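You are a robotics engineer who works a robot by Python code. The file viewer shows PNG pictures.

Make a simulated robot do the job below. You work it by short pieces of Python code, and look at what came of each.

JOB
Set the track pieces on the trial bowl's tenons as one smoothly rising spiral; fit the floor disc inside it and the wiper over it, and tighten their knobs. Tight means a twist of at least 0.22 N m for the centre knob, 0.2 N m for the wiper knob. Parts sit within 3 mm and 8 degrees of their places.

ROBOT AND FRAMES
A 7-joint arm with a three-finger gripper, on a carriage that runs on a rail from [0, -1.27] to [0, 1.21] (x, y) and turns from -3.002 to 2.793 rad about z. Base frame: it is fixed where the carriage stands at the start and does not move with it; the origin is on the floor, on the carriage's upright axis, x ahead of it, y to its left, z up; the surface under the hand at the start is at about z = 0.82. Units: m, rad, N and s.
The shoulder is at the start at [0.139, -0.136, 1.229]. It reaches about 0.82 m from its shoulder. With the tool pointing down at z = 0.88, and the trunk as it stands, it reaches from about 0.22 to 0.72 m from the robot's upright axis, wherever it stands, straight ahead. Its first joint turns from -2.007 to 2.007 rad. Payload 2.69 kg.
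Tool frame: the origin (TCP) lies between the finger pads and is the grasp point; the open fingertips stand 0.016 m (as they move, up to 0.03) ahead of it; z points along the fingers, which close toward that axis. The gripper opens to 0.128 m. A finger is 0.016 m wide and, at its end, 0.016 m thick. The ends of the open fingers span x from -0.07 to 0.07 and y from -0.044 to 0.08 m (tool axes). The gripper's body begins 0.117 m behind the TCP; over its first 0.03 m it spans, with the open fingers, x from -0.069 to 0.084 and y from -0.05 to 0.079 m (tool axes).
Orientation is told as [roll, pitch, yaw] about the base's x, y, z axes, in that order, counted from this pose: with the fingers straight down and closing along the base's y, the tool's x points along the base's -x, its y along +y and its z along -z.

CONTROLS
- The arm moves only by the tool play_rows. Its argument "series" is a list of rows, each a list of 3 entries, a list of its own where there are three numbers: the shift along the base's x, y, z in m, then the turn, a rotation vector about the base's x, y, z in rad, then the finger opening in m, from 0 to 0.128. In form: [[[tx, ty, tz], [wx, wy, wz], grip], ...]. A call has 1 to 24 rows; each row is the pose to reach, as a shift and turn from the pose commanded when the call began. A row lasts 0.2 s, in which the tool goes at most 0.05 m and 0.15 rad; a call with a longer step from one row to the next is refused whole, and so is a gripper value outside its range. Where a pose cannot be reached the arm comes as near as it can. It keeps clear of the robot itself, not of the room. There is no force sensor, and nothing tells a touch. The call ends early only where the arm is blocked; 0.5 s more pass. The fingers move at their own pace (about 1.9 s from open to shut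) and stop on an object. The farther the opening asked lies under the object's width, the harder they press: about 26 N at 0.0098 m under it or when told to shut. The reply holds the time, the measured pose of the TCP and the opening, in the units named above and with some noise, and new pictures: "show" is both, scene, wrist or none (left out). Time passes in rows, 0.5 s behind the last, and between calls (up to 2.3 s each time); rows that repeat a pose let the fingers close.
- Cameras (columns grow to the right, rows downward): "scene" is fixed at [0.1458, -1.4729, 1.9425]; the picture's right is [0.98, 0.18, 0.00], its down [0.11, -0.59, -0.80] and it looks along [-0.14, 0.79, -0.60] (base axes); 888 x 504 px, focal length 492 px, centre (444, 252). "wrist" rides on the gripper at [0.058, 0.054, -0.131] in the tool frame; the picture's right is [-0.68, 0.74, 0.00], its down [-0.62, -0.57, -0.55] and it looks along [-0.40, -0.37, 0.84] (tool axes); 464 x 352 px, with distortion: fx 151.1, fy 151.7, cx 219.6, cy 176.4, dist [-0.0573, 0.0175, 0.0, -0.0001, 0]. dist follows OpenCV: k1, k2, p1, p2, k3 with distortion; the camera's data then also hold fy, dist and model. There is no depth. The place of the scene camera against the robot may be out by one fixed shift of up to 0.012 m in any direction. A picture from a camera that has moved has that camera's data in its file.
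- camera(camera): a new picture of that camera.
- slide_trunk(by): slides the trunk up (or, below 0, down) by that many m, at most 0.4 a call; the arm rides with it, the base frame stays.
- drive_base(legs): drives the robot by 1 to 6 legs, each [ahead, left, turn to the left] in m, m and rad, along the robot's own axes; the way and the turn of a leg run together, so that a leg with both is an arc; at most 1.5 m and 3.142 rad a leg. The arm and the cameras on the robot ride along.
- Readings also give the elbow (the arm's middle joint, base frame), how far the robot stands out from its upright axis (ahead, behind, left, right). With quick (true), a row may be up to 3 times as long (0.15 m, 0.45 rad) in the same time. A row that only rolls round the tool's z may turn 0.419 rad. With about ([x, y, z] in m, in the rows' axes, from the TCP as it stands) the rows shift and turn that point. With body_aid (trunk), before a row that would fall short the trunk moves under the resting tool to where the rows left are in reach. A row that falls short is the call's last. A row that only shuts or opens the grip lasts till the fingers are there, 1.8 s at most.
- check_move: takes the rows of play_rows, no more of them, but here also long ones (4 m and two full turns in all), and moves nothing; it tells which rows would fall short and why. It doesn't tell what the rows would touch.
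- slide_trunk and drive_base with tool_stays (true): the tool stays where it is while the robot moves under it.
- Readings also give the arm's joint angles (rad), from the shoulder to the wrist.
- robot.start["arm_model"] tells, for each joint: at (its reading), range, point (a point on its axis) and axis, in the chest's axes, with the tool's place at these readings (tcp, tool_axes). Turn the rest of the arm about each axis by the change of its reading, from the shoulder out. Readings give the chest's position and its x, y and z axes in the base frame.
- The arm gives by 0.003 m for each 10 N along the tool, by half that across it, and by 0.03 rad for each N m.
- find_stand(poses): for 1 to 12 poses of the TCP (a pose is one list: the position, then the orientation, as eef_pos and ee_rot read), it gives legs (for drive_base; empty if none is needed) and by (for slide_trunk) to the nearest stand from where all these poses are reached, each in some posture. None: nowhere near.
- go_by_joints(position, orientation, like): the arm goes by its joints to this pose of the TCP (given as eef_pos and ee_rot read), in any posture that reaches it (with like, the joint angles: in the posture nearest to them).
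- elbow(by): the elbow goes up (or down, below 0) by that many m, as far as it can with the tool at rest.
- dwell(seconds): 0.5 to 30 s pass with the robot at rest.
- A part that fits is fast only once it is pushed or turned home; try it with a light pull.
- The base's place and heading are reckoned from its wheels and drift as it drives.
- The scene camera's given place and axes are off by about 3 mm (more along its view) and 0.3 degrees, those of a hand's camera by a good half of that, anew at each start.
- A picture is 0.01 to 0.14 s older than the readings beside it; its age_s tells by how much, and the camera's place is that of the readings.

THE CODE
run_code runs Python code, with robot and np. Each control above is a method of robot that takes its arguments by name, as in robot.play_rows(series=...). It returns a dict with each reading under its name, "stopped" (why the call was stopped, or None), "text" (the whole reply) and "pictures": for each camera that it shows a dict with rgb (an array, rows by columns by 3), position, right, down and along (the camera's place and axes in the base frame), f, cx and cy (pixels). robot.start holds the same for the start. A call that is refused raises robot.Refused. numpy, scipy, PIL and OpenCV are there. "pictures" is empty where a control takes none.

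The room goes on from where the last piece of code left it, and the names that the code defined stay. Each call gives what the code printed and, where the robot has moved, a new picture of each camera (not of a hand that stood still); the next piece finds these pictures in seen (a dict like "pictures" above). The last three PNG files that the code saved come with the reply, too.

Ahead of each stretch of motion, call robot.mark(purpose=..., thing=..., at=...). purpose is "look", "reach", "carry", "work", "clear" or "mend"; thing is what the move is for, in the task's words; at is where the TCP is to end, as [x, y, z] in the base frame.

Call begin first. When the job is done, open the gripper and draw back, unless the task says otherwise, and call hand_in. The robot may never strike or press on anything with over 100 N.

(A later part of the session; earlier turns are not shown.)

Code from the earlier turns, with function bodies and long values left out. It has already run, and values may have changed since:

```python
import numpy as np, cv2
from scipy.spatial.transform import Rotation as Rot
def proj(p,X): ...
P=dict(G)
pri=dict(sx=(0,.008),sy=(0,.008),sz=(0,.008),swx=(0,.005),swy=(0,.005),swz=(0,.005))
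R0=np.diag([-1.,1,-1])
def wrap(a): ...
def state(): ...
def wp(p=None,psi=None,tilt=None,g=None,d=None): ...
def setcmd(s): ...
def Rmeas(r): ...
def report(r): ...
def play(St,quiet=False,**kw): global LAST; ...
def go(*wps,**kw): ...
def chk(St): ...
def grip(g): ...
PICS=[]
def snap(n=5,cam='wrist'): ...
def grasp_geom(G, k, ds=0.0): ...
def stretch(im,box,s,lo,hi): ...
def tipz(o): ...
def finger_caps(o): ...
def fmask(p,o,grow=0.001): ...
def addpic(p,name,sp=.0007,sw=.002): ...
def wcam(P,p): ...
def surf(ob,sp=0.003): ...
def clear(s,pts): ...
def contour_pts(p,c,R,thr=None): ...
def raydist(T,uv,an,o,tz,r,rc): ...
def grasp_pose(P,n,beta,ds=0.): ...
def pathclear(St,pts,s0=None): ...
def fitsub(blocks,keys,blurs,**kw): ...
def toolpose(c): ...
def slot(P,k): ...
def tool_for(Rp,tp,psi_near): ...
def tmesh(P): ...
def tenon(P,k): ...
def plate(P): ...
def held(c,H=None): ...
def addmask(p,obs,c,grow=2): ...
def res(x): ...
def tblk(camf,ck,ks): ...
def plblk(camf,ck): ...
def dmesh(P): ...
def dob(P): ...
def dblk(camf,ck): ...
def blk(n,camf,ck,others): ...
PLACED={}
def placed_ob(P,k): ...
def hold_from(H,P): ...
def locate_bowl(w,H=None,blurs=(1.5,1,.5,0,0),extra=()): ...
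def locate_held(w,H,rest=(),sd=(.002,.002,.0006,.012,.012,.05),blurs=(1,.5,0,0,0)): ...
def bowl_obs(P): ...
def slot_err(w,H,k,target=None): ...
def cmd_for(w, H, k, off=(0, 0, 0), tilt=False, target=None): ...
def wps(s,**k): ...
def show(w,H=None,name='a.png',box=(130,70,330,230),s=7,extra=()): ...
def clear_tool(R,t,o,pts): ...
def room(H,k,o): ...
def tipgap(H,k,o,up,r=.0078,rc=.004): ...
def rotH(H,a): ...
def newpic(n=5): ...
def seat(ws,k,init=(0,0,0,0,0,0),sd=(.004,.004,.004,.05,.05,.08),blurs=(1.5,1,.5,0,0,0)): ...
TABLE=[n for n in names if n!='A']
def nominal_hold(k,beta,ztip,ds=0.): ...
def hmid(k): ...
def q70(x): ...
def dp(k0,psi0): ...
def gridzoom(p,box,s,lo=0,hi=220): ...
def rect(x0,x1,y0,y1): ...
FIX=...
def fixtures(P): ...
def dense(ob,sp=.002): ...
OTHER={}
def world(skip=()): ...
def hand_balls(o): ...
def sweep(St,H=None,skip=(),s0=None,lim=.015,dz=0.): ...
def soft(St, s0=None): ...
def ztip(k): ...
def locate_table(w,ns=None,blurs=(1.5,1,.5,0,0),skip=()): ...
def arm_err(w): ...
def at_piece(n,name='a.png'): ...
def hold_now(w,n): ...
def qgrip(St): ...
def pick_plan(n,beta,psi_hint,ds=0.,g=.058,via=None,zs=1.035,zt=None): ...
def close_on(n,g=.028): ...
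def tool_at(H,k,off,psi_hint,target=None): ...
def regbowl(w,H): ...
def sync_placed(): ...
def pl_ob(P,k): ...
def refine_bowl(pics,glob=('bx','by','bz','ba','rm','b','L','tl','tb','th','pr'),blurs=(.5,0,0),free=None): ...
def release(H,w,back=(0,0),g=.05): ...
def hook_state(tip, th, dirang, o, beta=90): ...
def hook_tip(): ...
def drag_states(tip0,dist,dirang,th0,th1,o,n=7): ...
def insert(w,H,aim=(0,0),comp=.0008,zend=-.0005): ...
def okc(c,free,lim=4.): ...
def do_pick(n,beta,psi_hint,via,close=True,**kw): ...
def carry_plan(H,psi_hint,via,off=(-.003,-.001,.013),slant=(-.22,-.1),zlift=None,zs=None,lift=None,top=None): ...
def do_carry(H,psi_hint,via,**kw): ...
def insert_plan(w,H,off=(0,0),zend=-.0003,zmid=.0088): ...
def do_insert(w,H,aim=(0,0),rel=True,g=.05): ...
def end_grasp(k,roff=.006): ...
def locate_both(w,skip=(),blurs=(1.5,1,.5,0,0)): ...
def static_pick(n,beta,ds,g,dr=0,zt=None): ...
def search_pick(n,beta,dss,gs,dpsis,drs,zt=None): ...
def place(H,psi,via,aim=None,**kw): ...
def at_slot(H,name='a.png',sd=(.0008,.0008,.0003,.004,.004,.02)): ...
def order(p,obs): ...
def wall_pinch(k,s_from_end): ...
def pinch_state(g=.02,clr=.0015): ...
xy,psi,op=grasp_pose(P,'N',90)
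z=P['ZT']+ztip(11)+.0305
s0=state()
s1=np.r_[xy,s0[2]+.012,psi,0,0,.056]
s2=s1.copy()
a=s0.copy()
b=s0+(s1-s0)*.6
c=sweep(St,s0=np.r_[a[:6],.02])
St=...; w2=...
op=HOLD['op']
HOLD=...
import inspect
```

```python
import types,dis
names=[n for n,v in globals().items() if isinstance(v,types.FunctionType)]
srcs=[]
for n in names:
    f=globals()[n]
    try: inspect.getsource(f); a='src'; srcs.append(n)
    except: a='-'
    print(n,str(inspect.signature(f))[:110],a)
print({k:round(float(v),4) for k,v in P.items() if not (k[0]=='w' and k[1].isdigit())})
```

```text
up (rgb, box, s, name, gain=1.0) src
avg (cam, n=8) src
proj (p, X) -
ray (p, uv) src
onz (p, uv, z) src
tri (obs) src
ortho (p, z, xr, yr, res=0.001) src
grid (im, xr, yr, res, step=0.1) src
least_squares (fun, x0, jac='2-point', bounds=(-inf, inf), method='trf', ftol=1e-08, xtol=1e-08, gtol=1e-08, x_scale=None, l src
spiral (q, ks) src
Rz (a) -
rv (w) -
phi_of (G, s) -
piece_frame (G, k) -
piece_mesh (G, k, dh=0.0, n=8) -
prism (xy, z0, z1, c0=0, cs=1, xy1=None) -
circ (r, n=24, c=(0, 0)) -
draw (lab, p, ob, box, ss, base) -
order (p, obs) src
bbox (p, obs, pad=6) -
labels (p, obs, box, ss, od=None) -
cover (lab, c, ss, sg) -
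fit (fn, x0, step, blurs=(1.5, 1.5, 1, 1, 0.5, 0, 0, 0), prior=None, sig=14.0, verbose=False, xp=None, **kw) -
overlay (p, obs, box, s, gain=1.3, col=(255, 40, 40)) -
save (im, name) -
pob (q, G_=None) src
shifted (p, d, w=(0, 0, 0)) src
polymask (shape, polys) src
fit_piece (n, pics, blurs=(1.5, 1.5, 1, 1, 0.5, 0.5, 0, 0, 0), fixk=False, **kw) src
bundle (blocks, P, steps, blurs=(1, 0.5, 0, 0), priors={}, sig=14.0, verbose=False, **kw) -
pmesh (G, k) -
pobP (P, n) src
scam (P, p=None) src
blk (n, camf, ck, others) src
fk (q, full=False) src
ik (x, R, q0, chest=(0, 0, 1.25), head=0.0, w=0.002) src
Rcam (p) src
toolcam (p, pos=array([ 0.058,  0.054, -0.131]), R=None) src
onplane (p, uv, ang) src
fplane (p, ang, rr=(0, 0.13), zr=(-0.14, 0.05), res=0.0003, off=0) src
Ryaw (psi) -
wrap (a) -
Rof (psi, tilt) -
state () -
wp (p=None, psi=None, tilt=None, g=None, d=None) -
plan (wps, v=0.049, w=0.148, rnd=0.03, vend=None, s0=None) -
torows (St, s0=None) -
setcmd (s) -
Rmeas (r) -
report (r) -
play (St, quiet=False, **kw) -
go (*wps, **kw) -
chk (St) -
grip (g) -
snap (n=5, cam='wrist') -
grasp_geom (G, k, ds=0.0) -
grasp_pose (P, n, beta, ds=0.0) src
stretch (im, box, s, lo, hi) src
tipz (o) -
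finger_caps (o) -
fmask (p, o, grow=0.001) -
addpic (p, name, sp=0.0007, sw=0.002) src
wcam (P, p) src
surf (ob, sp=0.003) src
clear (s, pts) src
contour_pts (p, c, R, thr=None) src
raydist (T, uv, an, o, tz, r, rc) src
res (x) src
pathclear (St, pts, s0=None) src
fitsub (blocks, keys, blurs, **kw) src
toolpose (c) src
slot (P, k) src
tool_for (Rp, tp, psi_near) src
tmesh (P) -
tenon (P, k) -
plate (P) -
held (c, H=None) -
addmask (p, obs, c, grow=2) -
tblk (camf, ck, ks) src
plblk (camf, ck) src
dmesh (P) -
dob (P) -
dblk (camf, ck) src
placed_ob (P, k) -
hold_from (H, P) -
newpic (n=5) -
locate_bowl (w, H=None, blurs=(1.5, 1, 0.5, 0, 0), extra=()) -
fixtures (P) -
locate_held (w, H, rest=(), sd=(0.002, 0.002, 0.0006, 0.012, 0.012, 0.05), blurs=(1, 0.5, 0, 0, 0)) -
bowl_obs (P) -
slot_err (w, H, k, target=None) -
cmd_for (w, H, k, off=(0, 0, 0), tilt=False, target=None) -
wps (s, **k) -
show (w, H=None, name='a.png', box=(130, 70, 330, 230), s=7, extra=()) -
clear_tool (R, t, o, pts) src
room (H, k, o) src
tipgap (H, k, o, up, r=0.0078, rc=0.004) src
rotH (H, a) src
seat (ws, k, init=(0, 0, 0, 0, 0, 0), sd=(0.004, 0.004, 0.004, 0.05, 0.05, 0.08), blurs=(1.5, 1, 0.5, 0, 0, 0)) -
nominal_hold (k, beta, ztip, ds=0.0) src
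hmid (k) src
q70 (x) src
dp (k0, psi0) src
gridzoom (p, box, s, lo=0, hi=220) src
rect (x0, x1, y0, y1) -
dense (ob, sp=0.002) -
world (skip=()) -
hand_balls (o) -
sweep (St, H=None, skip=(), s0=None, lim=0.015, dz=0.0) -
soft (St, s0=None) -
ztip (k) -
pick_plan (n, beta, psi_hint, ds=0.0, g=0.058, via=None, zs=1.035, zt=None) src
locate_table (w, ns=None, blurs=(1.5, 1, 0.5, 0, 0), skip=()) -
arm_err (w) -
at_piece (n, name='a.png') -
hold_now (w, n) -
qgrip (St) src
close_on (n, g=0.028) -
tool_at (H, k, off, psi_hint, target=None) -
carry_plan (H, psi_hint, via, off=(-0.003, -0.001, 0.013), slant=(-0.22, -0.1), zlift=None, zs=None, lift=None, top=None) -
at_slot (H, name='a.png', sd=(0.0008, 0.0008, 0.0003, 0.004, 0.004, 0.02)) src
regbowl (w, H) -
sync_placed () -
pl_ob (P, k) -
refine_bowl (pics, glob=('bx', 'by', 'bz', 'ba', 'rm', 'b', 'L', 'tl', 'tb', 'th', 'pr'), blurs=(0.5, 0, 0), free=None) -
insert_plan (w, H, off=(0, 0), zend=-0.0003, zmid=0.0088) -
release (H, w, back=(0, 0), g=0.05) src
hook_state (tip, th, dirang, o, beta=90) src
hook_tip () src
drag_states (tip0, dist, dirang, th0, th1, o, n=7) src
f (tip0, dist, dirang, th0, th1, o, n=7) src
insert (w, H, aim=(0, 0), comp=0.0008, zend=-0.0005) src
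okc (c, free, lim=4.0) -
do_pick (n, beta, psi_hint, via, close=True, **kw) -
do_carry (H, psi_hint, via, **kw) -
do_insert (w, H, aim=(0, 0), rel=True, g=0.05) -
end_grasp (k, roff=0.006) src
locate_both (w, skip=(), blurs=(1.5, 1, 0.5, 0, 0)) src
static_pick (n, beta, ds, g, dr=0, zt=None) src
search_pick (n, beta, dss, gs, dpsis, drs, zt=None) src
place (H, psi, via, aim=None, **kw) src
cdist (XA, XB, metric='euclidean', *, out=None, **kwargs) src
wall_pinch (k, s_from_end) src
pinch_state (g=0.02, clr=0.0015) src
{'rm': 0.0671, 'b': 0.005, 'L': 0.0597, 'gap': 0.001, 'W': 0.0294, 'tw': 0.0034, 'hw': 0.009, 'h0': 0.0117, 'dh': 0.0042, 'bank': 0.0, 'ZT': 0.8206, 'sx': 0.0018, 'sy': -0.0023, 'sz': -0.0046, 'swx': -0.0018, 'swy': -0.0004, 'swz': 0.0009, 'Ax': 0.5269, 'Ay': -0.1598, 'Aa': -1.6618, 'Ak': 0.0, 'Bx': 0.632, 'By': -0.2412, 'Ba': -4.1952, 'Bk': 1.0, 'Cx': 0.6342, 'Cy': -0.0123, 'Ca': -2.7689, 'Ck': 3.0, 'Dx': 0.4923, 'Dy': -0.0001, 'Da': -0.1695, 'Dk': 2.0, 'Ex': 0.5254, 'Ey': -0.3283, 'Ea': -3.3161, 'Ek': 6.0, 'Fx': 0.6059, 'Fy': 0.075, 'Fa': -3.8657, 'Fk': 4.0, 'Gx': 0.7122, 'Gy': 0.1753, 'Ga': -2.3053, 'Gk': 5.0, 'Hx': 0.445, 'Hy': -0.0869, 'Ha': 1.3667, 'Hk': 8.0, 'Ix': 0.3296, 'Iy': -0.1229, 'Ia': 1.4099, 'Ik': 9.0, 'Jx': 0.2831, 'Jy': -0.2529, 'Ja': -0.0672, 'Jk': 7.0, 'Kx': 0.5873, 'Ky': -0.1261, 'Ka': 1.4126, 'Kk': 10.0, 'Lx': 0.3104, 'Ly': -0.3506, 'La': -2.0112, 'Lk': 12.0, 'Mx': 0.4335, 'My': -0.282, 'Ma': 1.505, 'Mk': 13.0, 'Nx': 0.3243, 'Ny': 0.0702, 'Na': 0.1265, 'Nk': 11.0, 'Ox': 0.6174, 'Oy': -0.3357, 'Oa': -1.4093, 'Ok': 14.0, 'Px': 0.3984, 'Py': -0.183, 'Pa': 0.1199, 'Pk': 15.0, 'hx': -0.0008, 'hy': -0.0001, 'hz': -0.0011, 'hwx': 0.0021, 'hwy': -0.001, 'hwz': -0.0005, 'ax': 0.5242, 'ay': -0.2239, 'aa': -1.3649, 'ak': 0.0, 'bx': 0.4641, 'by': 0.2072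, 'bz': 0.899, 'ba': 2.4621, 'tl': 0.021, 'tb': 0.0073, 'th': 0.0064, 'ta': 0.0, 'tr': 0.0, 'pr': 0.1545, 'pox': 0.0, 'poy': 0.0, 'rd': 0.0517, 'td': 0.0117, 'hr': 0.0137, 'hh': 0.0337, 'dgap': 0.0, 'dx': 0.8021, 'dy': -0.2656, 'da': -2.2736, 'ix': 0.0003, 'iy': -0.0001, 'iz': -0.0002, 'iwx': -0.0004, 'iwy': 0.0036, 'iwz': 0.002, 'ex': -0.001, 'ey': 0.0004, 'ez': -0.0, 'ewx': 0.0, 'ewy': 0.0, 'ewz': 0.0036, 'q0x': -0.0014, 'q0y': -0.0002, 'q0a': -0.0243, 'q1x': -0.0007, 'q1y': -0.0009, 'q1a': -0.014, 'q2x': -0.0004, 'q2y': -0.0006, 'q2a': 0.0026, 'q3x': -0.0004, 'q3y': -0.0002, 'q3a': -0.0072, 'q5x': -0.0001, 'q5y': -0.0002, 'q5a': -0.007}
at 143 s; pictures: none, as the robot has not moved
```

```python
def mini(f):
    out=[]
    for i in dis.get_instructions(f):
        o=i.opname
        if o in('RESUME','PUSH_NULL','PRECALL','CACHE','COPY_FREE_VARS','MAKE_CELL','NOP'): continue
        a=i.argrepr.replace('NULL + ','').replace(' + NULL','').replace('NULL|self + ','.').replace('|self','')
        if o.startswith('LOAD'): out.append(a if not a.startswith('<code') else '<code>')
        elif o.startswith('STORE_FAST') or o.startswith('STORE_DEREF'): out.append('=>'+a+';')
        elif o.startswith('CALL'): out.append('()%s'%(i.arg if i.arg is not None else ''))
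        elif o=='BINARY_OP' or o=='COMPARE_OP': out.append(a)
        elif o=='BINARY_SUBSCR': out.append('[]')
        elif o=='POP_TOP': out.append(';')
        else: out.append(o.lower().replace('build_','b').replace('pop_jump_','j')+(str(i.arg) if o.startswith('BUILD') else ''))
    print(f.__name__,':',' '.join(out),'\n')
for f in [do_pick,do_carry,carry_plan,do_insert,insert_plan,close_on,at_piece]: mini(f)
```

```text
do_pick : int P n 'k' + [] ()1 =>k; pick_plan n, beta psi_hint btuple3 'via' via bmap1 kw dict_merge ()1 =>St; sweep St ()1 =>c; chk St ()1 =>t; print len St ()1 c, t ()3 ; list PLACED ()1 -1 None binary_slice get_iter j swap blist0 swap get_iter for_iter =>j; 'p%d' j % list_append jump_backward end_for ; swap =>j; range 16 ()1 get_iter j swap blist0 swap get_iter for_iter =>j; 't%d' j % list_append jump_backward end_for ; swap =>j; + =>free; okc c, free ()2 to_bool jif_false 'every row' t contains_op jif_false print 'NOT MOVED' ()1 ; return_const robot mark 'reach' ORD k [] ' track piece' + blist0 map float St -1 None 3 bslice2 btuple2 [] ()2 list_extend ('purpose', 'thing', 'at') ()3 ; play St ()1 ; at_piece n 'b.png' ()2 unpack_sequence =>w, d; =>r; np abs d None 2 binary_slice ()1 max ()0 3 bool(>) jif_true r 9.5 bool(>) jif_true close to_bool jif_true print 'NOT CLOSED' ()1 ; return_const close_on n ()1 unpack_sequence =>w2; =>H; print 'hold' H 't' [] H 'op' [] ()3 ; H return_value swap ; swap =>j; reraise swap ; swap =>j; reraise 

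do_carry : H 'k' [] =>k; carry_plan H, psi_hint via btuple3 bmap0 kw dict_merge ()1 =>St; sweep St, H ()2 =>c; chk St ()1 =>t; print len St ()1 c, t ()3 ; okc c blist0 2.8 ()3 to_bool jif_false 'every row' t contains_op jif_false print 'NOT MOVED' ()1 ; None H btuple2 return_value robot mark 'carry' ORD k [] ' track piece' + blist0 map float tool_at H, k (0, 0, 0) psi_hint ()4 0 [] ()2 list_extend ('purpose', 'thing', 'at') ()3 ; play St ()1 ; at_slot H ()1 unpack_sequence =>w, H2; =>e, a; regbowl w, H2 ()2 ; w, H2 btuple2 return_value 

carry_plan : H 'k' [] =>k; tool_at H, k off, psi_hint ()4 unpack_sequence =>t, psi; state ()0 =>s, H; 't' [] 2 [] =>below, zs; copy to_bool jif_true ; 1.003 below + =>zs, zlift; copy to_bool jif_true ; 0.925 below + =>zl; top copy to_bool jif_true ; max zs 0.012 - t 2 [] - 0.06 ()2 =>hz; tool_at H, k np array off ()1 slant 0 [] hz * slant 1 [] hz * hz blist3 + psi_hint ()4 unpack_sequence =>t2; =>_; lift copy to_bool jif_true ; wp s 0 [] s 1 [] zl blist3 ()1 blist1 via get_iter v f swap blist0 swap get_iter for_iter unpack_sequence =>v; =>f; wp v 0 [] v 1 [] zs blist3 s 3 [] psi, s 3 [] - f * + (0, 0) ()3 list_append jump_backward end_for ; swap =>f; =>v; + wp t2 psi ()2 wp t ()1 blist2 + =>W; soft plan W 0.03 ('rnd',) ()2 ()1 return_value swap ; swap =>f; =>v; reraise 

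do_insert : play insert_plan w, H aim -0.0005 ()4 ()1 ; at_slot H (0.001, 0.001, 0.001, 0.015, 0.015, 0.03) ('sd',) ()2 unpack_sequence =>w, H2; =>e, a; e 2 [] 0.0025 bool(>) jif_true rel to_bool jif_true print 'NOT RELEASED' ()1 ; w, H2 False btuple3 return_value robot mark 'clear' ORD H 'k' [] [] ' track piece' + blist0 map float CMD 'p' [] ()2 list_extend ('purpose', 'thing', 'at') ()3 ; release H2, w g ('g',) ()3 unpack_sequence =>w, e; w, H2 True btuple3 return_value 

insert_plan : H 'k' [] =>k; cmd_for w, H k blist0 off list_extend zmid list_append ()6 ()4 =>s1; cmd_for w, H k blist0 off list_extend zend list_append ()6 ()4 =>s2; CMD 'g' [] copy s1 6 store_subscr s2 6 store_subscr state ()0 =>s0; np array s1, s1 s2, s1 - 0.15 * + s1, s2 s1 - 0.6 * + s2 blist4 ()1 return_value 

close_on : grip g ()1 ; newpic ()0 =>w2; PICS get_iter p swap blist0 swap get_iter for_iter =>p, p; 'cam' [] 'wrist' bool(==) jif_true jump_backward p list_append jump_backward end_for ; swap =>p; -2 [] =>w0; wcam P w0 ()2 =>c0; wcam P w2 ()2 =>c; w2 'name' [] =>nm, c0; 'position' [] c 'position' [] - =>dp; Rot from_matrix Rcam c0 ()1 Rcam c ()1 T @ ()1 as_rotvec ()0 =>dw; zip w2 'keys' [] np r_ dp, dw btuple2 [] ()2 get_iter for_iter unpack_sequence =>q, v; P q copy copy [] v += swap swap store_subscr P q [] 'w' q -2 None binary_slice contains_op jif_false 0.0007 jump_forward 0.003 btuple2 pri q store_subscr jump_backward end_for ; locate_table w2 n (0.5, 0) ('skip', 'blurs') ()3 ; np array 'xya' get_iter c swap blist0 swap get_iter for_iter =>c; P n, c + [] list_append jump_backward end_for ; swap =>c; ()1 =>old; fitsub blk n w2 btuple1 <code> make_function set_function_attribute blist0 TABLE ()4 blist1 'xya' get_iter c swap blist0 swap get_iter for_iter =>c, n; c + list_append jump_backward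 end_for ; swap =>c; (2, 1.5, 1, 0.5, 0, 0) ()3 unpack_sequence =>sd, r; print n 'shift on closing' np array 'xya' get_iter c swap blist0 swap get_iter for_iter =>c; P n, c + [] list_append jump_backward end_for ; swap =>c; ()1 old - 1000 * round 1 ()1 'rms' r ()5 ; hold_now w2 n ()2 =>H; LAST 'opening' [] H 'op' store_subscr TABLE remove n ()1 ; w2 H btuple2 return_value swap ; swap =>p; reraise swap ; swap =>c; reraise swap ; swap =>c; reraise swap ; swap =>c; reraise 

at_piece : newpic ()0 =>w; print locate_table w n ('skip',) ()2 copy to_bool jif_true ; bmap0 items ()0 get_iter k v swap bmap0 swap get_iter for_iter unpack_sequence =>k, v; k round v 1 ()2 map_add jump_backward end_for ; swap =>v; =>k; ()1 ; np array 'xya' get_iter c swap blist0 swap get_iter for_iter =>c; P n, c + [] list_append jump_backward end_for ; swap =>c; ()1 =>old; arm_err w ()1 ; fitsub blk n w btuple1 <code> make_function set_function_attribute blist0 TABLE ()4 blist1 'xya' get_iter c swap blist0 swap get_iter for_iter =>c, n; c + list_append jump_backward end_for ; swap =>c; (1.5, 1, 0.5, 0, 0) ()3 unpack_sequence =>sd, r; np array 'xya' get_iter c swap blist0 swap get_iter for_iter =>c; P n, c + [] list_append jump_backward end_for ; swap =>c; ()1 old - 1000 * =>d; print n 'moved mm/mrad' d round 1 ()1 'rms' r ()5 ; wcam P w ()2 =>c, c; pop 'mask' ()1 ; save overlay c TABLE get_iter m swap blist0 swap get_iter for_iter =>m; pobP P m ()2 list_append jump_backward end_for ; swap =>m; (130, 80, 330, 230) 6 ()4 name ()2 ; w d, r 0 [] btuple3 return_value swap ; swap =>v; =>k; reraise swap ; swap =>c; reraise swap ; swap =>c; reraise swap ; swap =>c; reraise swap ; swap =>m; reraise
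at 143 s; pictures: none, as the robot has not moved
```

```python
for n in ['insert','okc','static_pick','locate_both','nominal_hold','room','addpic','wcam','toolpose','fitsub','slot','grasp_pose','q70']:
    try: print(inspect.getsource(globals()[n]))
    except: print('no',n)
for via in ([([.525,.09,1.045],.2)],[([.52,.09,1.045],.2),([.40,-.2,1.02],.7)]):
    St=pick_plan('L',-30,2.22,via=via); print(len(St),sweep(St),chk(St))
```

```text
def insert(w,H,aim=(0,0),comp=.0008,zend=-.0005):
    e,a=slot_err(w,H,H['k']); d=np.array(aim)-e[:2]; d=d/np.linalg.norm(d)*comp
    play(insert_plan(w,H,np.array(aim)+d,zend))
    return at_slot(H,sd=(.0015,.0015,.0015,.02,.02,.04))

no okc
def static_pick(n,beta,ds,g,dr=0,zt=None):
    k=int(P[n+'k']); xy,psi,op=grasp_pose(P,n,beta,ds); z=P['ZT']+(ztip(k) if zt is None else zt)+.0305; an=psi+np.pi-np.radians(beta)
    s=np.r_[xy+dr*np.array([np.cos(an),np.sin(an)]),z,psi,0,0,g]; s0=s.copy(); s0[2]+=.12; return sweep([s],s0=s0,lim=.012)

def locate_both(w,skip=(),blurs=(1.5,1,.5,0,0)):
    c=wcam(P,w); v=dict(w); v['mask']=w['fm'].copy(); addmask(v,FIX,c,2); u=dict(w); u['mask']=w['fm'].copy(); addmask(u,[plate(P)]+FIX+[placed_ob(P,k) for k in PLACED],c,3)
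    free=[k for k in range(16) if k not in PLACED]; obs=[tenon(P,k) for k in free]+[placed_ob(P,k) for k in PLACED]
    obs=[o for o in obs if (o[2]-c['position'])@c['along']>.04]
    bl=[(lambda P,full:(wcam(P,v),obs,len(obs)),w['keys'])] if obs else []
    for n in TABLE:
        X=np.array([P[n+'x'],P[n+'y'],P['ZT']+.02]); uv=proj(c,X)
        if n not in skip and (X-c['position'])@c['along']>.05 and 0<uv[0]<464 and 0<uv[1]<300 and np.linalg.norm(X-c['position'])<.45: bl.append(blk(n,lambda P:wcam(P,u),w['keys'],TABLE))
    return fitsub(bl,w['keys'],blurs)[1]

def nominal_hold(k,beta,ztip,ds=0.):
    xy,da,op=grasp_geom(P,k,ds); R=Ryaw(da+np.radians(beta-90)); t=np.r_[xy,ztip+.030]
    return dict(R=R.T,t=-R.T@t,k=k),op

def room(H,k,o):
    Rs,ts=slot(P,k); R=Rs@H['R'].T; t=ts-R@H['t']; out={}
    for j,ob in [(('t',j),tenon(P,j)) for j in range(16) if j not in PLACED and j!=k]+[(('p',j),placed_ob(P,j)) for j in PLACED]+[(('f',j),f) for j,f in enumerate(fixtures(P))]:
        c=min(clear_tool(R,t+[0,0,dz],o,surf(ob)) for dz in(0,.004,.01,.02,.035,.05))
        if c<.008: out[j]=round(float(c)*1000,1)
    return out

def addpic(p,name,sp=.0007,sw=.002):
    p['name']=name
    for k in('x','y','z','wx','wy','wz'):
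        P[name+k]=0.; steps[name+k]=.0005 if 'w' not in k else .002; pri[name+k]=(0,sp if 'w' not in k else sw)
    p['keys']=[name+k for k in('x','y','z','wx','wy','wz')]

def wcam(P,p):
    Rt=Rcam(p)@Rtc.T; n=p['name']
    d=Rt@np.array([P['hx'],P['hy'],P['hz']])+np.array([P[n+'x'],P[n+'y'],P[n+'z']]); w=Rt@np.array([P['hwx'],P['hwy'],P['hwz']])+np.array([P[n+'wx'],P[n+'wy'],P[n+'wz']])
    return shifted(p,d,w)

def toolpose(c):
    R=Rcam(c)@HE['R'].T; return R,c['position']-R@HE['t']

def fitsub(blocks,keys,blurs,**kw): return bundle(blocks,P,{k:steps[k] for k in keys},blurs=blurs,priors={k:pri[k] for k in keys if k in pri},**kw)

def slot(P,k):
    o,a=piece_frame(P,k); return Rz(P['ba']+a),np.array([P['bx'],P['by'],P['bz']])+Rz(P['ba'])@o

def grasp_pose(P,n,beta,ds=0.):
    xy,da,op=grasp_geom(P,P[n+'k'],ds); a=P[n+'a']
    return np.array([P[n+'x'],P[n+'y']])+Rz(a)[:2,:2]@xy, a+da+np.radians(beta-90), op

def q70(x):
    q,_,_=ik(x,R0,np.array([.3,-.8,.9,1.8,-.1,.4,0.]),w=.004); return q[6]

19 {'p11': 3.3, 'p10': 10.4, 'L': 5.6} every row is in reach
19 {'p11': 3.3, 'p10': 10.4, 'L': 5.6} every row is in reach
at 143 s; pictures: scene, wrist
```

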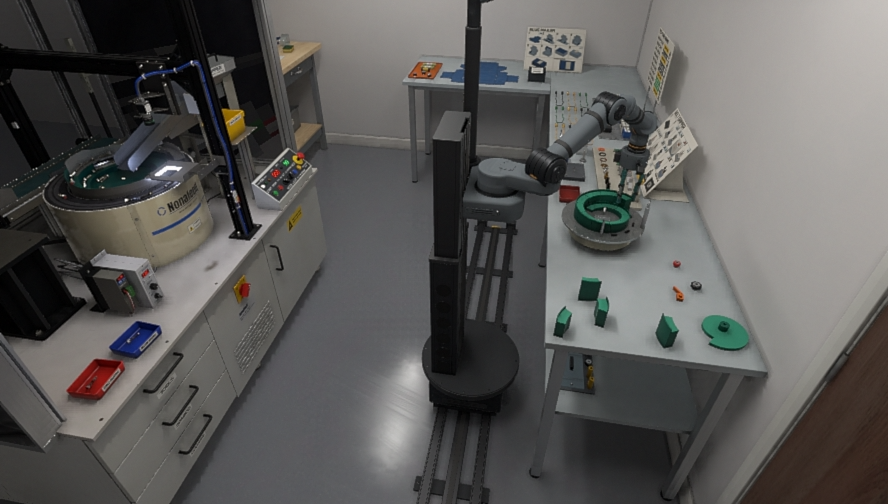

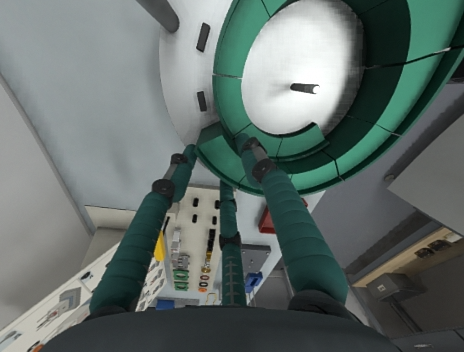

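```python
for k,beta in [(12,-30),(12,90),(12,210),(13,-30),(13,90),(14,90),(15,90)]:
    for ds in (0,):
        H,op=nominal_hold(k,beta,ztip(k),ds); print(k,beta,ds,round(op,4),ztip(k),room(H,k,.05),tool_at(H,k,(0,0,0),0))
print([slot(P,k)[1] for k in range(11,16)])
```

```text
12 -30 0 0.0414 0.042677853540108675 {('p', 11): 4.8} (array([0.5747, 0.2396, 0.9717]), np.float64(-0.1960077538912932))
12 90 0 0.0414 0.042677853540108675 {('p', 11): 4.8} (array([0.5747, 0.2396, 0.9717]), np.float64(1.8983873485019025))
12 210 0 0.0414 0.042677853540108675 {('p', 11): 4.8} (array([0.5747, 0.2396, 0.9717]), np.float64(-2.290402856284489))
13 -30 0 0.0414 0.04691980747851381 {} (array([0.5782, 0.1774, 0.9759]), np.float64(-0.736916977490564))
13 90 0 0.0414 0.04691980747851381 {} (array([0.5782, 0.1774, 0.9759]), np.float64(1.3574781249026318))
14 90 0 0.0415 0.05116176141691895 {} (array([0.5496, 0.1222, 0.9802]), np.float64(0.8293075467115631))
15 90 0 0.0415 0.05540371535532409 {('f', 3): 7.9} (array([0.4973, 0.0886, 0.9844]), np.float64(0.3130158984474387))
[array([0.5355, 0.2862, 0.899 ]), array([0.569 , 0.2376, 0.899 ]), array([0.5723, 0.1787, 0.899 ]), array([0.5451, 0.1262, 0.899 ]), array([0.4954, 0.0943, 0.899 ])]
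at 143 s; pictures: none, as the robot has not moved
```

```python
HOLD=do_pick('L',-30,2.22,[([.525,.09,1.045],.2)],zs=1.04)
```

```text
19 {'p11': 3.3, 'p10': 10.4, 'L': 5.6} every row is in reach
t 147.4 cmd [ 0.3049 -0.3483  0.8938] psi 2.223 | meas-cmd mm [ 0.8 -2.3  0.6] rot [0.002 0.002 0.003] open 0.0583 q [1.616, -0.962, 0.78, 2.11, -0.077, 0.293, -2.95] 
{'M': 6.0, 'O': 8.9, 'P': 6.9}
vision-cmd mm [ 0.3 -1.3  0.2] mrad [4.3 2.2 3.5]
L moved mm/mrad [ -0.1  -0.6 -21. ] rms [5.2]
t 148.4 cmd [ 0.3049 -0.3483  0.8938] psi 2.223 | meas-cmd mm [ 0.8 -2.2  0.7] rot [ 0.002 -0.001  0.003] open 0.0412 q [1.616, -0.962, 0.78, 2.11, -0.075, 0.291, -2.951] 
L shift on closing [0.8 0.6 9.1] rms [5.7]
hold [ 0.0047 -0.0041  0.0739] 0.0412
at 148 s; pictures: scene, wrist, b.png
```

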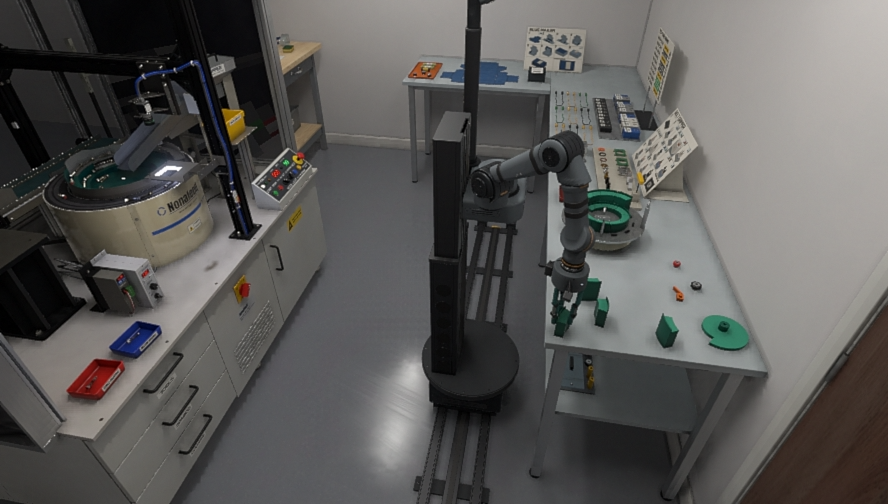

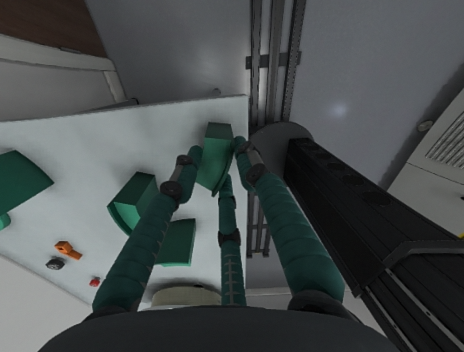

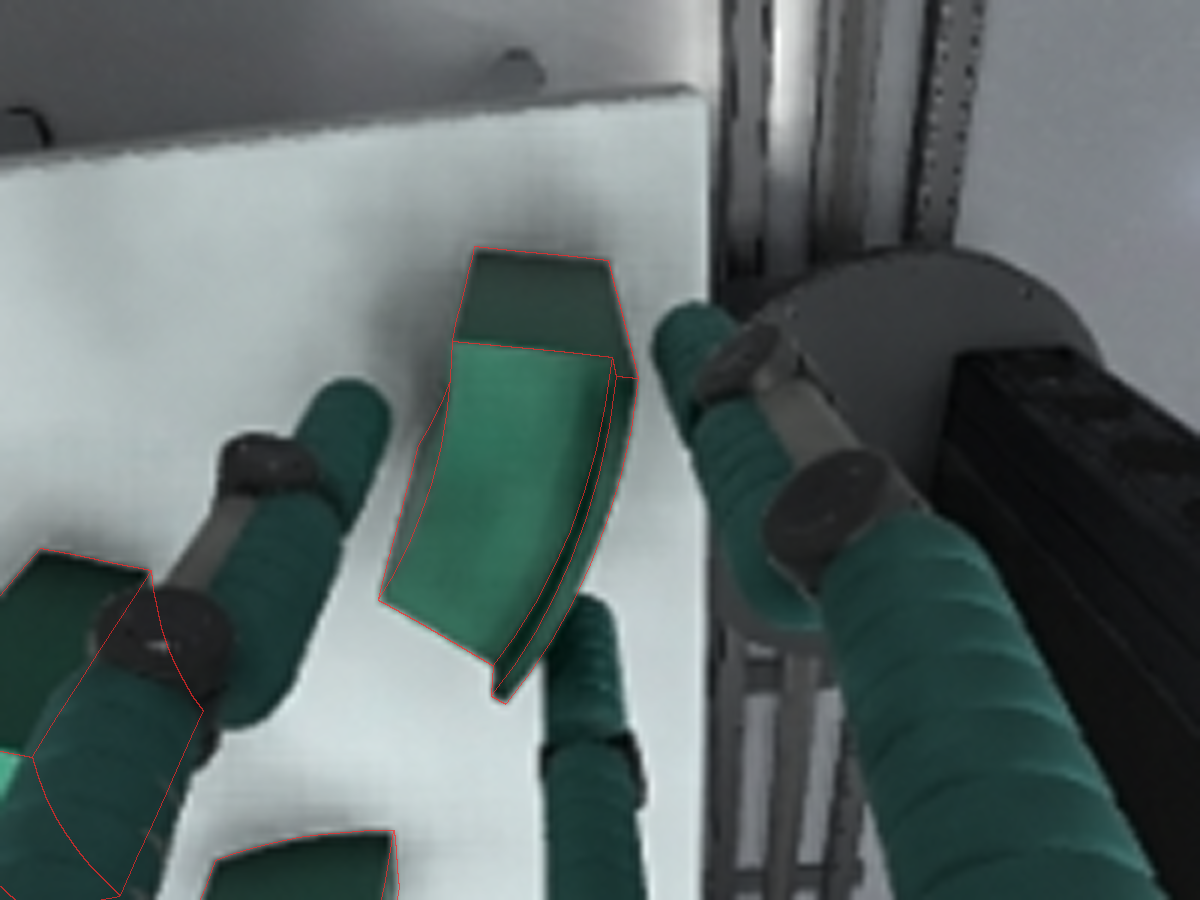

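```python
for via in ([((.36,-.15),.3),((.525,.10),.9)],[((.40,-.10),.4),((.52,.12),.95)],[((.44,.0),.7)]):
  for sl in [(-.18,-.12),(-.18,-.03),(-.1,0),(-.1,.05)]:
    St=carry_plan(HOLD,-.2,via,off=(-.003,-.003,.013),slant=sl); print(via,sl,len(St),sweep(St,HOLD))
print(chk(St)); print(St[:,:4].round(3))
```

```text
[((0.36, -0.15), 0.3), ((0.525, 0.1), 0.9)] (-0.18, -0.12) 23 {'wpost': 13.2, 'held-wpost': 4.9, 'held-p11': 3.6, 'held-p2': 3.5, 'held-p3': 5.4, 'p11': 7.6, 'held-plate': 12.9}
[((0.36, -0.15), 0.3), ((0.525, 0.1), 0.9)] (-0.18, -0.03) 23 {'wpost': 13.8, 'held-wpost': 8.8, 'held-p11': 3.6, 'held-p2': 3.1, 'held-p3': 5.4, 'p11': 7.6, 'held-plate': 12.9}
[((0.36, -0.15), 0.3), ((0.525, 0.1), 0.9)] (-0.1, 0) 23 {'held-wpost': 13.4, 'held-p11': 3.6, 'held-p2': 2.9, 'held-p3': 5.4, 'p11': 7.6, 'held-plate': 12.9}
[((0.36, -0.15), 0.3), ((0.525, 0.1), 0.9)] (-0.1, 0.05) 23 {'held-p11': 3.6, 'held-p2': 2.2, 'held-p3': 4.7, 'p11': 7.6, 'held-plate': 12.9}
[((0.4, -0.1), 0.4), ((0.52, 0.12), 0.95)] (-0.18, -0.12) 24 {'wpost': 14.4, 'held-wpost': 7.3, 'held-p11': 3.6, 'held-p2': 3.5, 'held-p3': 5.4, 'p11': 7.6, 'held-plate': 12.9}
[((0.4, -0.1), 0.4), ((0.52, 0.12), 0.95)] (-0.18, -0.03) 24 {'held-wpost': 10.9, 'held-p11': 3.6, 'held-p2': 3.1, 'held-p3': 5.4, 'p11': 7.6, 'held-plate': 12.9}
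[((0.4, -0.1), 0.4), ((0.52, 0.12), 0.95)] (-0.1, 0) 24 {'held-p11': 3.6, 'held-p2': 3.0, 'held-p3': 5.4, 'p11': 7.6, 'held-plate': 12.9}
[((0.4, -0.1), 0.4), ((0.52, 0.12), 0.95)] (-0.1, 0.05) 24 {'held-p11': 3.6, 'held-p2': 2.4, 'held-p3': 4.9, 'p11': 7.6, 'held-plate': 12.9}
[((0.44, 0.0), 0.7)] (-0.18, -0.12) 23 {'held-outlet': 11.9, 'wpost': 13.5, 'held-wpost': 6.5, 'held-p11': 3.6, 'held-p2': 3.5, 'held-p3': 5.4, 'p11': 7.6, 'held-plate': 12.9}
[((0.44, 0.0), 0.7)] (-0.18, -0.03) 23 {'held-outlet': 11.8, 'wpost': 14.7, 'held-wpost': 10.8, 'held-p11': 3.6, 'held-p2': 3.1, 'held-p3': 5.4, 'p11': 7.6, 'held-plate': 12.9}
[((0.44, 0.0), 0.7)] (-0.1, 0) 23 {'held-outlet': 11.9, 'held-p11': 3.6, 'held-p2': 3.0, 'held-p3': 5.4, 'p11': 7.6, 'held-plate': 12.9}
[((0.44, 0.0), 0.7)] (-0.1, 0.05) 23 {'held-outlet': 11.8, 'held-p11': 3.6, 'held-p2': 2.4, 'held-p3': 4.9, 'p11': 7.6, 'held-plate': 12.9}
every row is in reach
[[ 0.305 -0.348  0.917  2.223]
 [ 0.305 -0.348  0.964  2.223]
 [ 0.311 -0.331  1.001  2.141]
 [ 0.323 -0.302  1.009  2.   ]
 [ 0.334 -0.273  1.016  1.859]
 [ 0.346 -0.244  1.022  1.718]
 [ 0.357 -0.214  1.029  1.576]
 [ 0.368 -0.185  1.035  1.435]
 [ 0.38  -0.156  1.042  1.294]
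 [ 0.391 -0.127  1.049  1.153]
 [ 0.402 -0.097  1.055  1.012]
 [ 0.414 -0.068  1.062  0.87 ]
 [ 0.425 -0.039  1.068  0.729]
 [ 0.437 -0.009  1.074  0.588]
 [ 0.457  0.029  1.075  0.45 ]
 [ 0.481  0.069  1.073  0.324]
 [ 0.505  0.11   1.071  0.198]
 [ 0.529  0.15   1.069  0.072]
 [ 0.553  0.19   1.067 -0.054]
 [ 0.574  0.227  1.054 -0.167]
 [ 0.578  0.236  1.009 -0.18 ]
 [ 0.578  0.238  0.989 -0.18 ]
 [ 0.578  0.239  0.986 -0.18 ]]
at 148 s; pictures: scene, wrist
```

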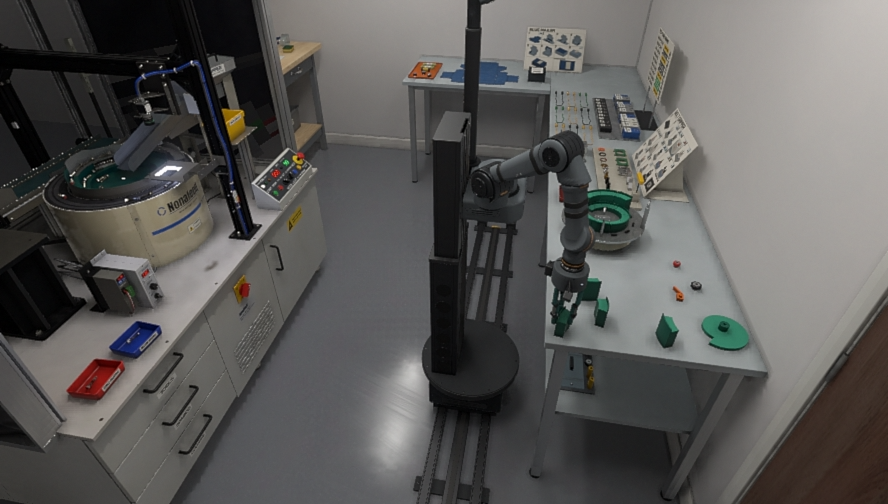

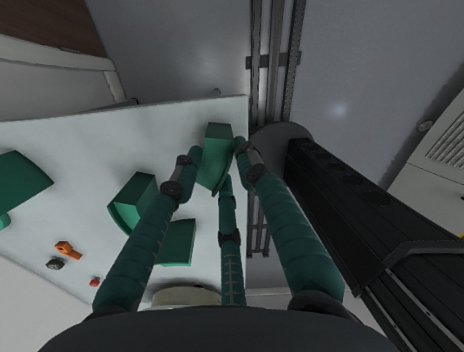

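```python
w,HOLD,ok=place(HOLD,-.2,[((.40,-.10),.4),((.52,.12),.95)],off=(-.003,-.0033,.013),slant=(-.13,-.04)); print(ok,PLACED.get(12))
```

```text
24 {'held-wpost': 12.4, 'held-p11': 3.7, 'held-p2': 3.7, 'held-p3': 5.7, 'p11': 7.9, 'held-plate': 12.8} every row is in reach
t 153.7 cmd [0.5784 0.2389 0.9859] psi -0.180 | meas-cmd mm [ 1.8 -2.9 -0.6] rot [-0.001  0.001  0.003] open 0.0410 q [0.264, -0.908, 0.904, 1.255, -0.314, 1.155, 0.508] 
bowl rms [9.3 5.1]
vision-cmd mm [ 0.5 -1.6 -2.2] mrad [-2.7  1.3 -0.9]
in-hand change mm/mrad [ 0.  -0.1 -0.1  1.3 -1.1 -5.3] sd [0.2 0.2 0.3 3.3 3.  5.4] rms [9.9]
piece - slot: along(-=ahead) -4.9 inward -3.1 up 10.8 mm, rot mrad [5. 1. 4.] | cam corr [-1.5 -0.7 -0.9  1.1  0.1 -3. ]
piece - slot: along(-=ahead) -4.9 inward -3.1 up 10.8 mm, rot mrad [5. 1. 4.] | cam corr [-1.5 -0.7 -0.9  1.1  0.1 -3. ]
t 154.8 cmd [0.5745 0.2424 0.9745] psi -0.184 | meas-cmd mm [ 1.2 -2.8  0.2] rot [-0.002  0.001 -0.004] open 0.0410 q [0.265, -0.923, 0.92, 1.267, -0.305, 1.122, 0.541] 
bowl rms [8.9 4.2]
vision-cmd mm [-0.2 -1.1 -0.7] mrad [-3.6  2.4 -4.8]
in-hand change mm/mrad [-0.6 -0.2  0.1  0.2 -7.5  9.4] sd [0.5 0.5 0.7 9.  6.2 6.9] rms [10.6]
piece - slot: along(-=ahead) -0.3 inward -0.2 up 1.0 mm, rot mrad [ -0.   5. -13.] | cam corr [-2.4  0.2  0.6  0.6  0.4 -2.3]
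t 155.4 cmd [0.5745 0.2424 0.9745] psi -0.184 | meas-cmd mm [ 1.2 -2.5  0.4] rot [-0.002  0.001 -0.004] open 0.0500 q [0.265, -0.923, 0.92, 1.265, -0.305, 1.122, 0.541] 
seat 12: mm/mrad [  0.   -0.2  -1.   -5.3  -0.2 -14.9] sd [0.7 0.3 0.6 3.6 9.8 5.6] rms [8.]
seat 12: mm/mrad [  0.8   0.3  -0.   -0.   -0.  -11.9] sd [0.2 0.1 0.  0.1 0.1 5.1] rms [7.6]
True [ 0.0008  0.0003 -0.0119]
at 155 s; pictures: scene, wrist, a.png
```

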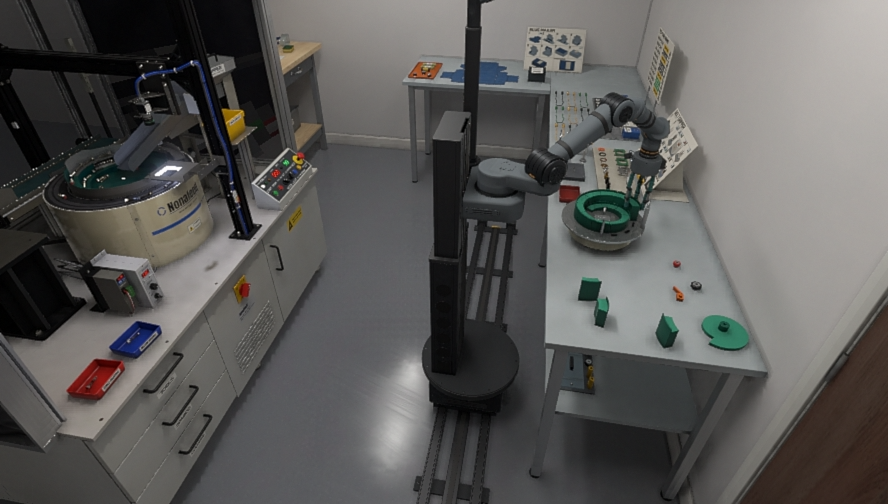

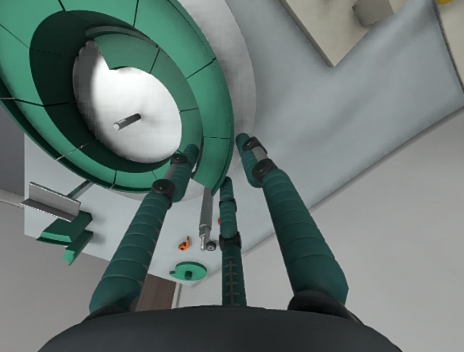

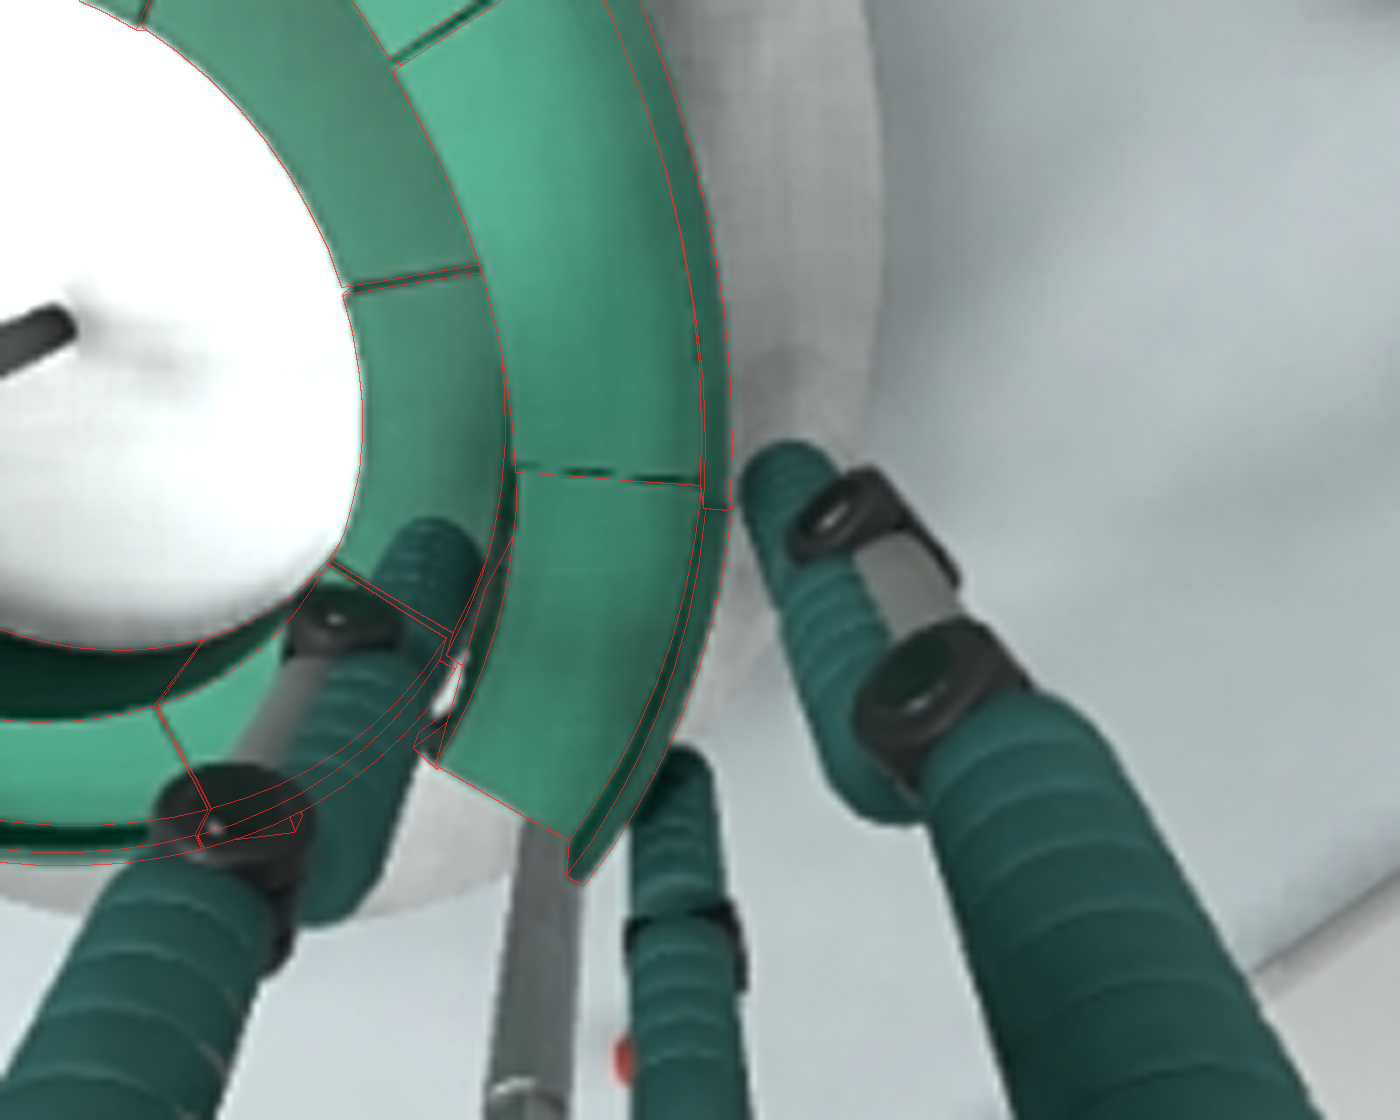

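```python
wr=[p for p in PICS if p.get('cam')=='wrist' and 'name' in p]
X=np.array([.6066,.1726,1.0]); out=[]
for i,p in enumerate(wr):
    c=wcam(P,p); d=X-c['position']
    if d@c['along']>.02:
        uv=proj(c,X); uv2=proj(c,X+[0,0,.03])
        if 5<uv[0]<459 and 5<uv[1]<300 and 5<uv2[0]<459 and 5<uv2[1]<300 and not p['fm'][int(uv[1]),int(uv[0])] and np.linalg.norm(d)<.25: out.append((i,p['name'],round(np.linalg.norm(d),3),c['position'].round(3),uv.round(0)))
for o in out: print(o)
```

```text
(24, 'w30', np.float64(0.126), array([0.544, 0.254, 1.072]), array([308., 216.]))
(25, 'w31', np.float64(0.124), array([0.546, 0.255, 1.071]), array([306., 218.]))
at 155 s; pictures: none, as the robot has not moved
```

```python
out=[]
for i,p in enumerate(wr):
    c=wcam(P,p); d=X-c['position']
    if d@c['along']>.02:
        uv=proj(c,X); uv2=proj(c,X+[0,0,.025])
        if 5<uv[0]<459 and 5<uv[1]<310 and 0<uv2[0]<464 and 0<uv2[1]<315 and np.linalg.norm(d)<.3: out.append((i,p['name'],round(float(np.linalg.norm(d)),3),c['position'].round(3),uv.round(0),p['fm'][int(uv[1]),int(uv[0])]))
for o in out: print(o)
print(len(wr), wr[-1]['fm'].dtype, wr[-1]['fm'].mean())
```

```text
(10, 'w16', 0.231, array([0.42 , 0.282, 1.08 ]), array([124., 273.]), np.uint8(0))
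(11, 'w17', 0.231, array([0.414, 0.279, 1.07 ]), array([123., 284.]), np.uint8(0))
(12, 'w18', 0.233, array([0.412, 0.279, 1.07 ]), array([124., 285.]), np.uint8(0))
(17, 'w23', 0.117, array([0.523, 0.161, 1.081]), array([ 92., 148.]), np.uint8(1))
(18, 'w24', 0.118, array([0.516, 0.163, 1.076]), array([ 71., 152.]), np.uint8(1))
(19, 'w25', 0.112, array([0.519, 0.164, 1.069]), array([ 63., 155.]), np.uint8(1))
(20, 'w26', 0.112, array([0.518, 0.164, 1.069]), array([ 62., 154.]), np.uint8(1))
(23, 'w29', 0.132, array([0.545, 0.253, 1.085]), array([299., 202.]), np.uint8(1))
(24, 'w30', 0.126, array([0.544, 0.254, 1.072]), array([308., 216.]), np.uint8(0))
(25, 'w31', 0.124, array([0.546, 0.255, 1.071]), array([306., 218.]), np.uint8(0))
(29, 'w35', 0.268, array([0.366, 0.093, 1.088]), array([254., 288.]), np.uint8(1))
(61, 'w67', 0.261, array([0.408, 0.302, 1.107]), array([ 88., 243.]), np.uint8(1))
(62, 'w68', 0.255, array([0.406, 0.299, 1.094]), array([ 83., 255.]), np.uint8(1))
(63, 'w69', 0.255, array([0.406, 0.299, 1.094]), array([ 83., 255.]), np.uint8(1))
(74, 'w80', 0.188, array([0.532, 0.3  , 1.116]), array([205., 227.]), np.uint8(1))
(75, 'w81', 0.187, array([0.528, 0.305, 1.106]), array([206., 237.]), np.uint8(1))
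(76, 'w82', 0.187, array([0.528, 0.305, 1.106]), array([206., 237.]), np.uint8(1))
77 uint8 0.7824071806426333
at 155 s; pictures: none, as the robot has not moved
```

```python
from PIL import Image,ImageDraw
def vcam(c,target,half,n=400,upv=(0,0,1)):
    # virtual pinhole looking at target, with world-up vertical
    a=np.array(target)-c['position']; d=np.linalg.norm(a); a=a/d; r=np.cross(a,upv); r/=np.linalg.norm(r); dn=np.cross(a,r)
    f=n/2/(half/d); u,v=np.meshgrid(np.arange(n)-(n-1)/2,np.arange(n)-(n-1)/2)
    D=a+u[...,None]/f*r+v[...,None]/f*dn
    uv=proj(c,(c['position']+D*d).reshape(-1,3)).reshape(n,n,2).astype(np.float32)
    im=cv2.remap(np.asarray(c['rgb']).astype(np.float32),uv[...,0],uv[...,1],cv2.INTER_CUBIC)
    return im,dict(position=c['position'],right=r,down=dn,along=a,f=f,n=n)
def vproj(vc,X):
    d=np.atleast_2d(X)-vc['position']; z=d@vc['along']; return np.c_[d@vc['right']/z*vc['f'],d@vc['down']/z*vc['f']]+(vc['n']-1)/2
def tile(ims,nc):
    while len(ims)%nc: ims=ims+[np.zeros_like(ims[0])]
    return np.vstack([np.hstack(ims[i:i+nc]) for i in range(0,len(ims),nc)])
def postview(idx,tz=1.0,half=.035,n=450,zs=(.97,.98,.99,1.0,1.01,1.02,1.03),xy=(.6066,.1726)):
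    ims=[]
    for i in idx:
        c=wcam(P,wr[i]); im,vc=vcam(c,[*xy,tz],half,n); im=np.clip(im*1.15,0,255).astype(np.uint8).copy()
        for z in zs:
            u=vproj(vc,[*xy,z])[0]; cv2.circle(im,(int(round(u[0])),int(round(u[1]))),1,(255,0,0),-1); cv2.putText(im,'%.2f'%z,(int(u[0])+70,int(u[1])+4),0,.4,(255,255,0),1)
        cv2.putText(im,wr[i]['name'],(5,15),0,.5,(255,0,0),1); ims.append(im)
    return ims
Image.fromarray(tile(postview([17,18,19,23,74,76]),3)).save('a.png')
```

```text
at 155 s; pictures: a.png
```

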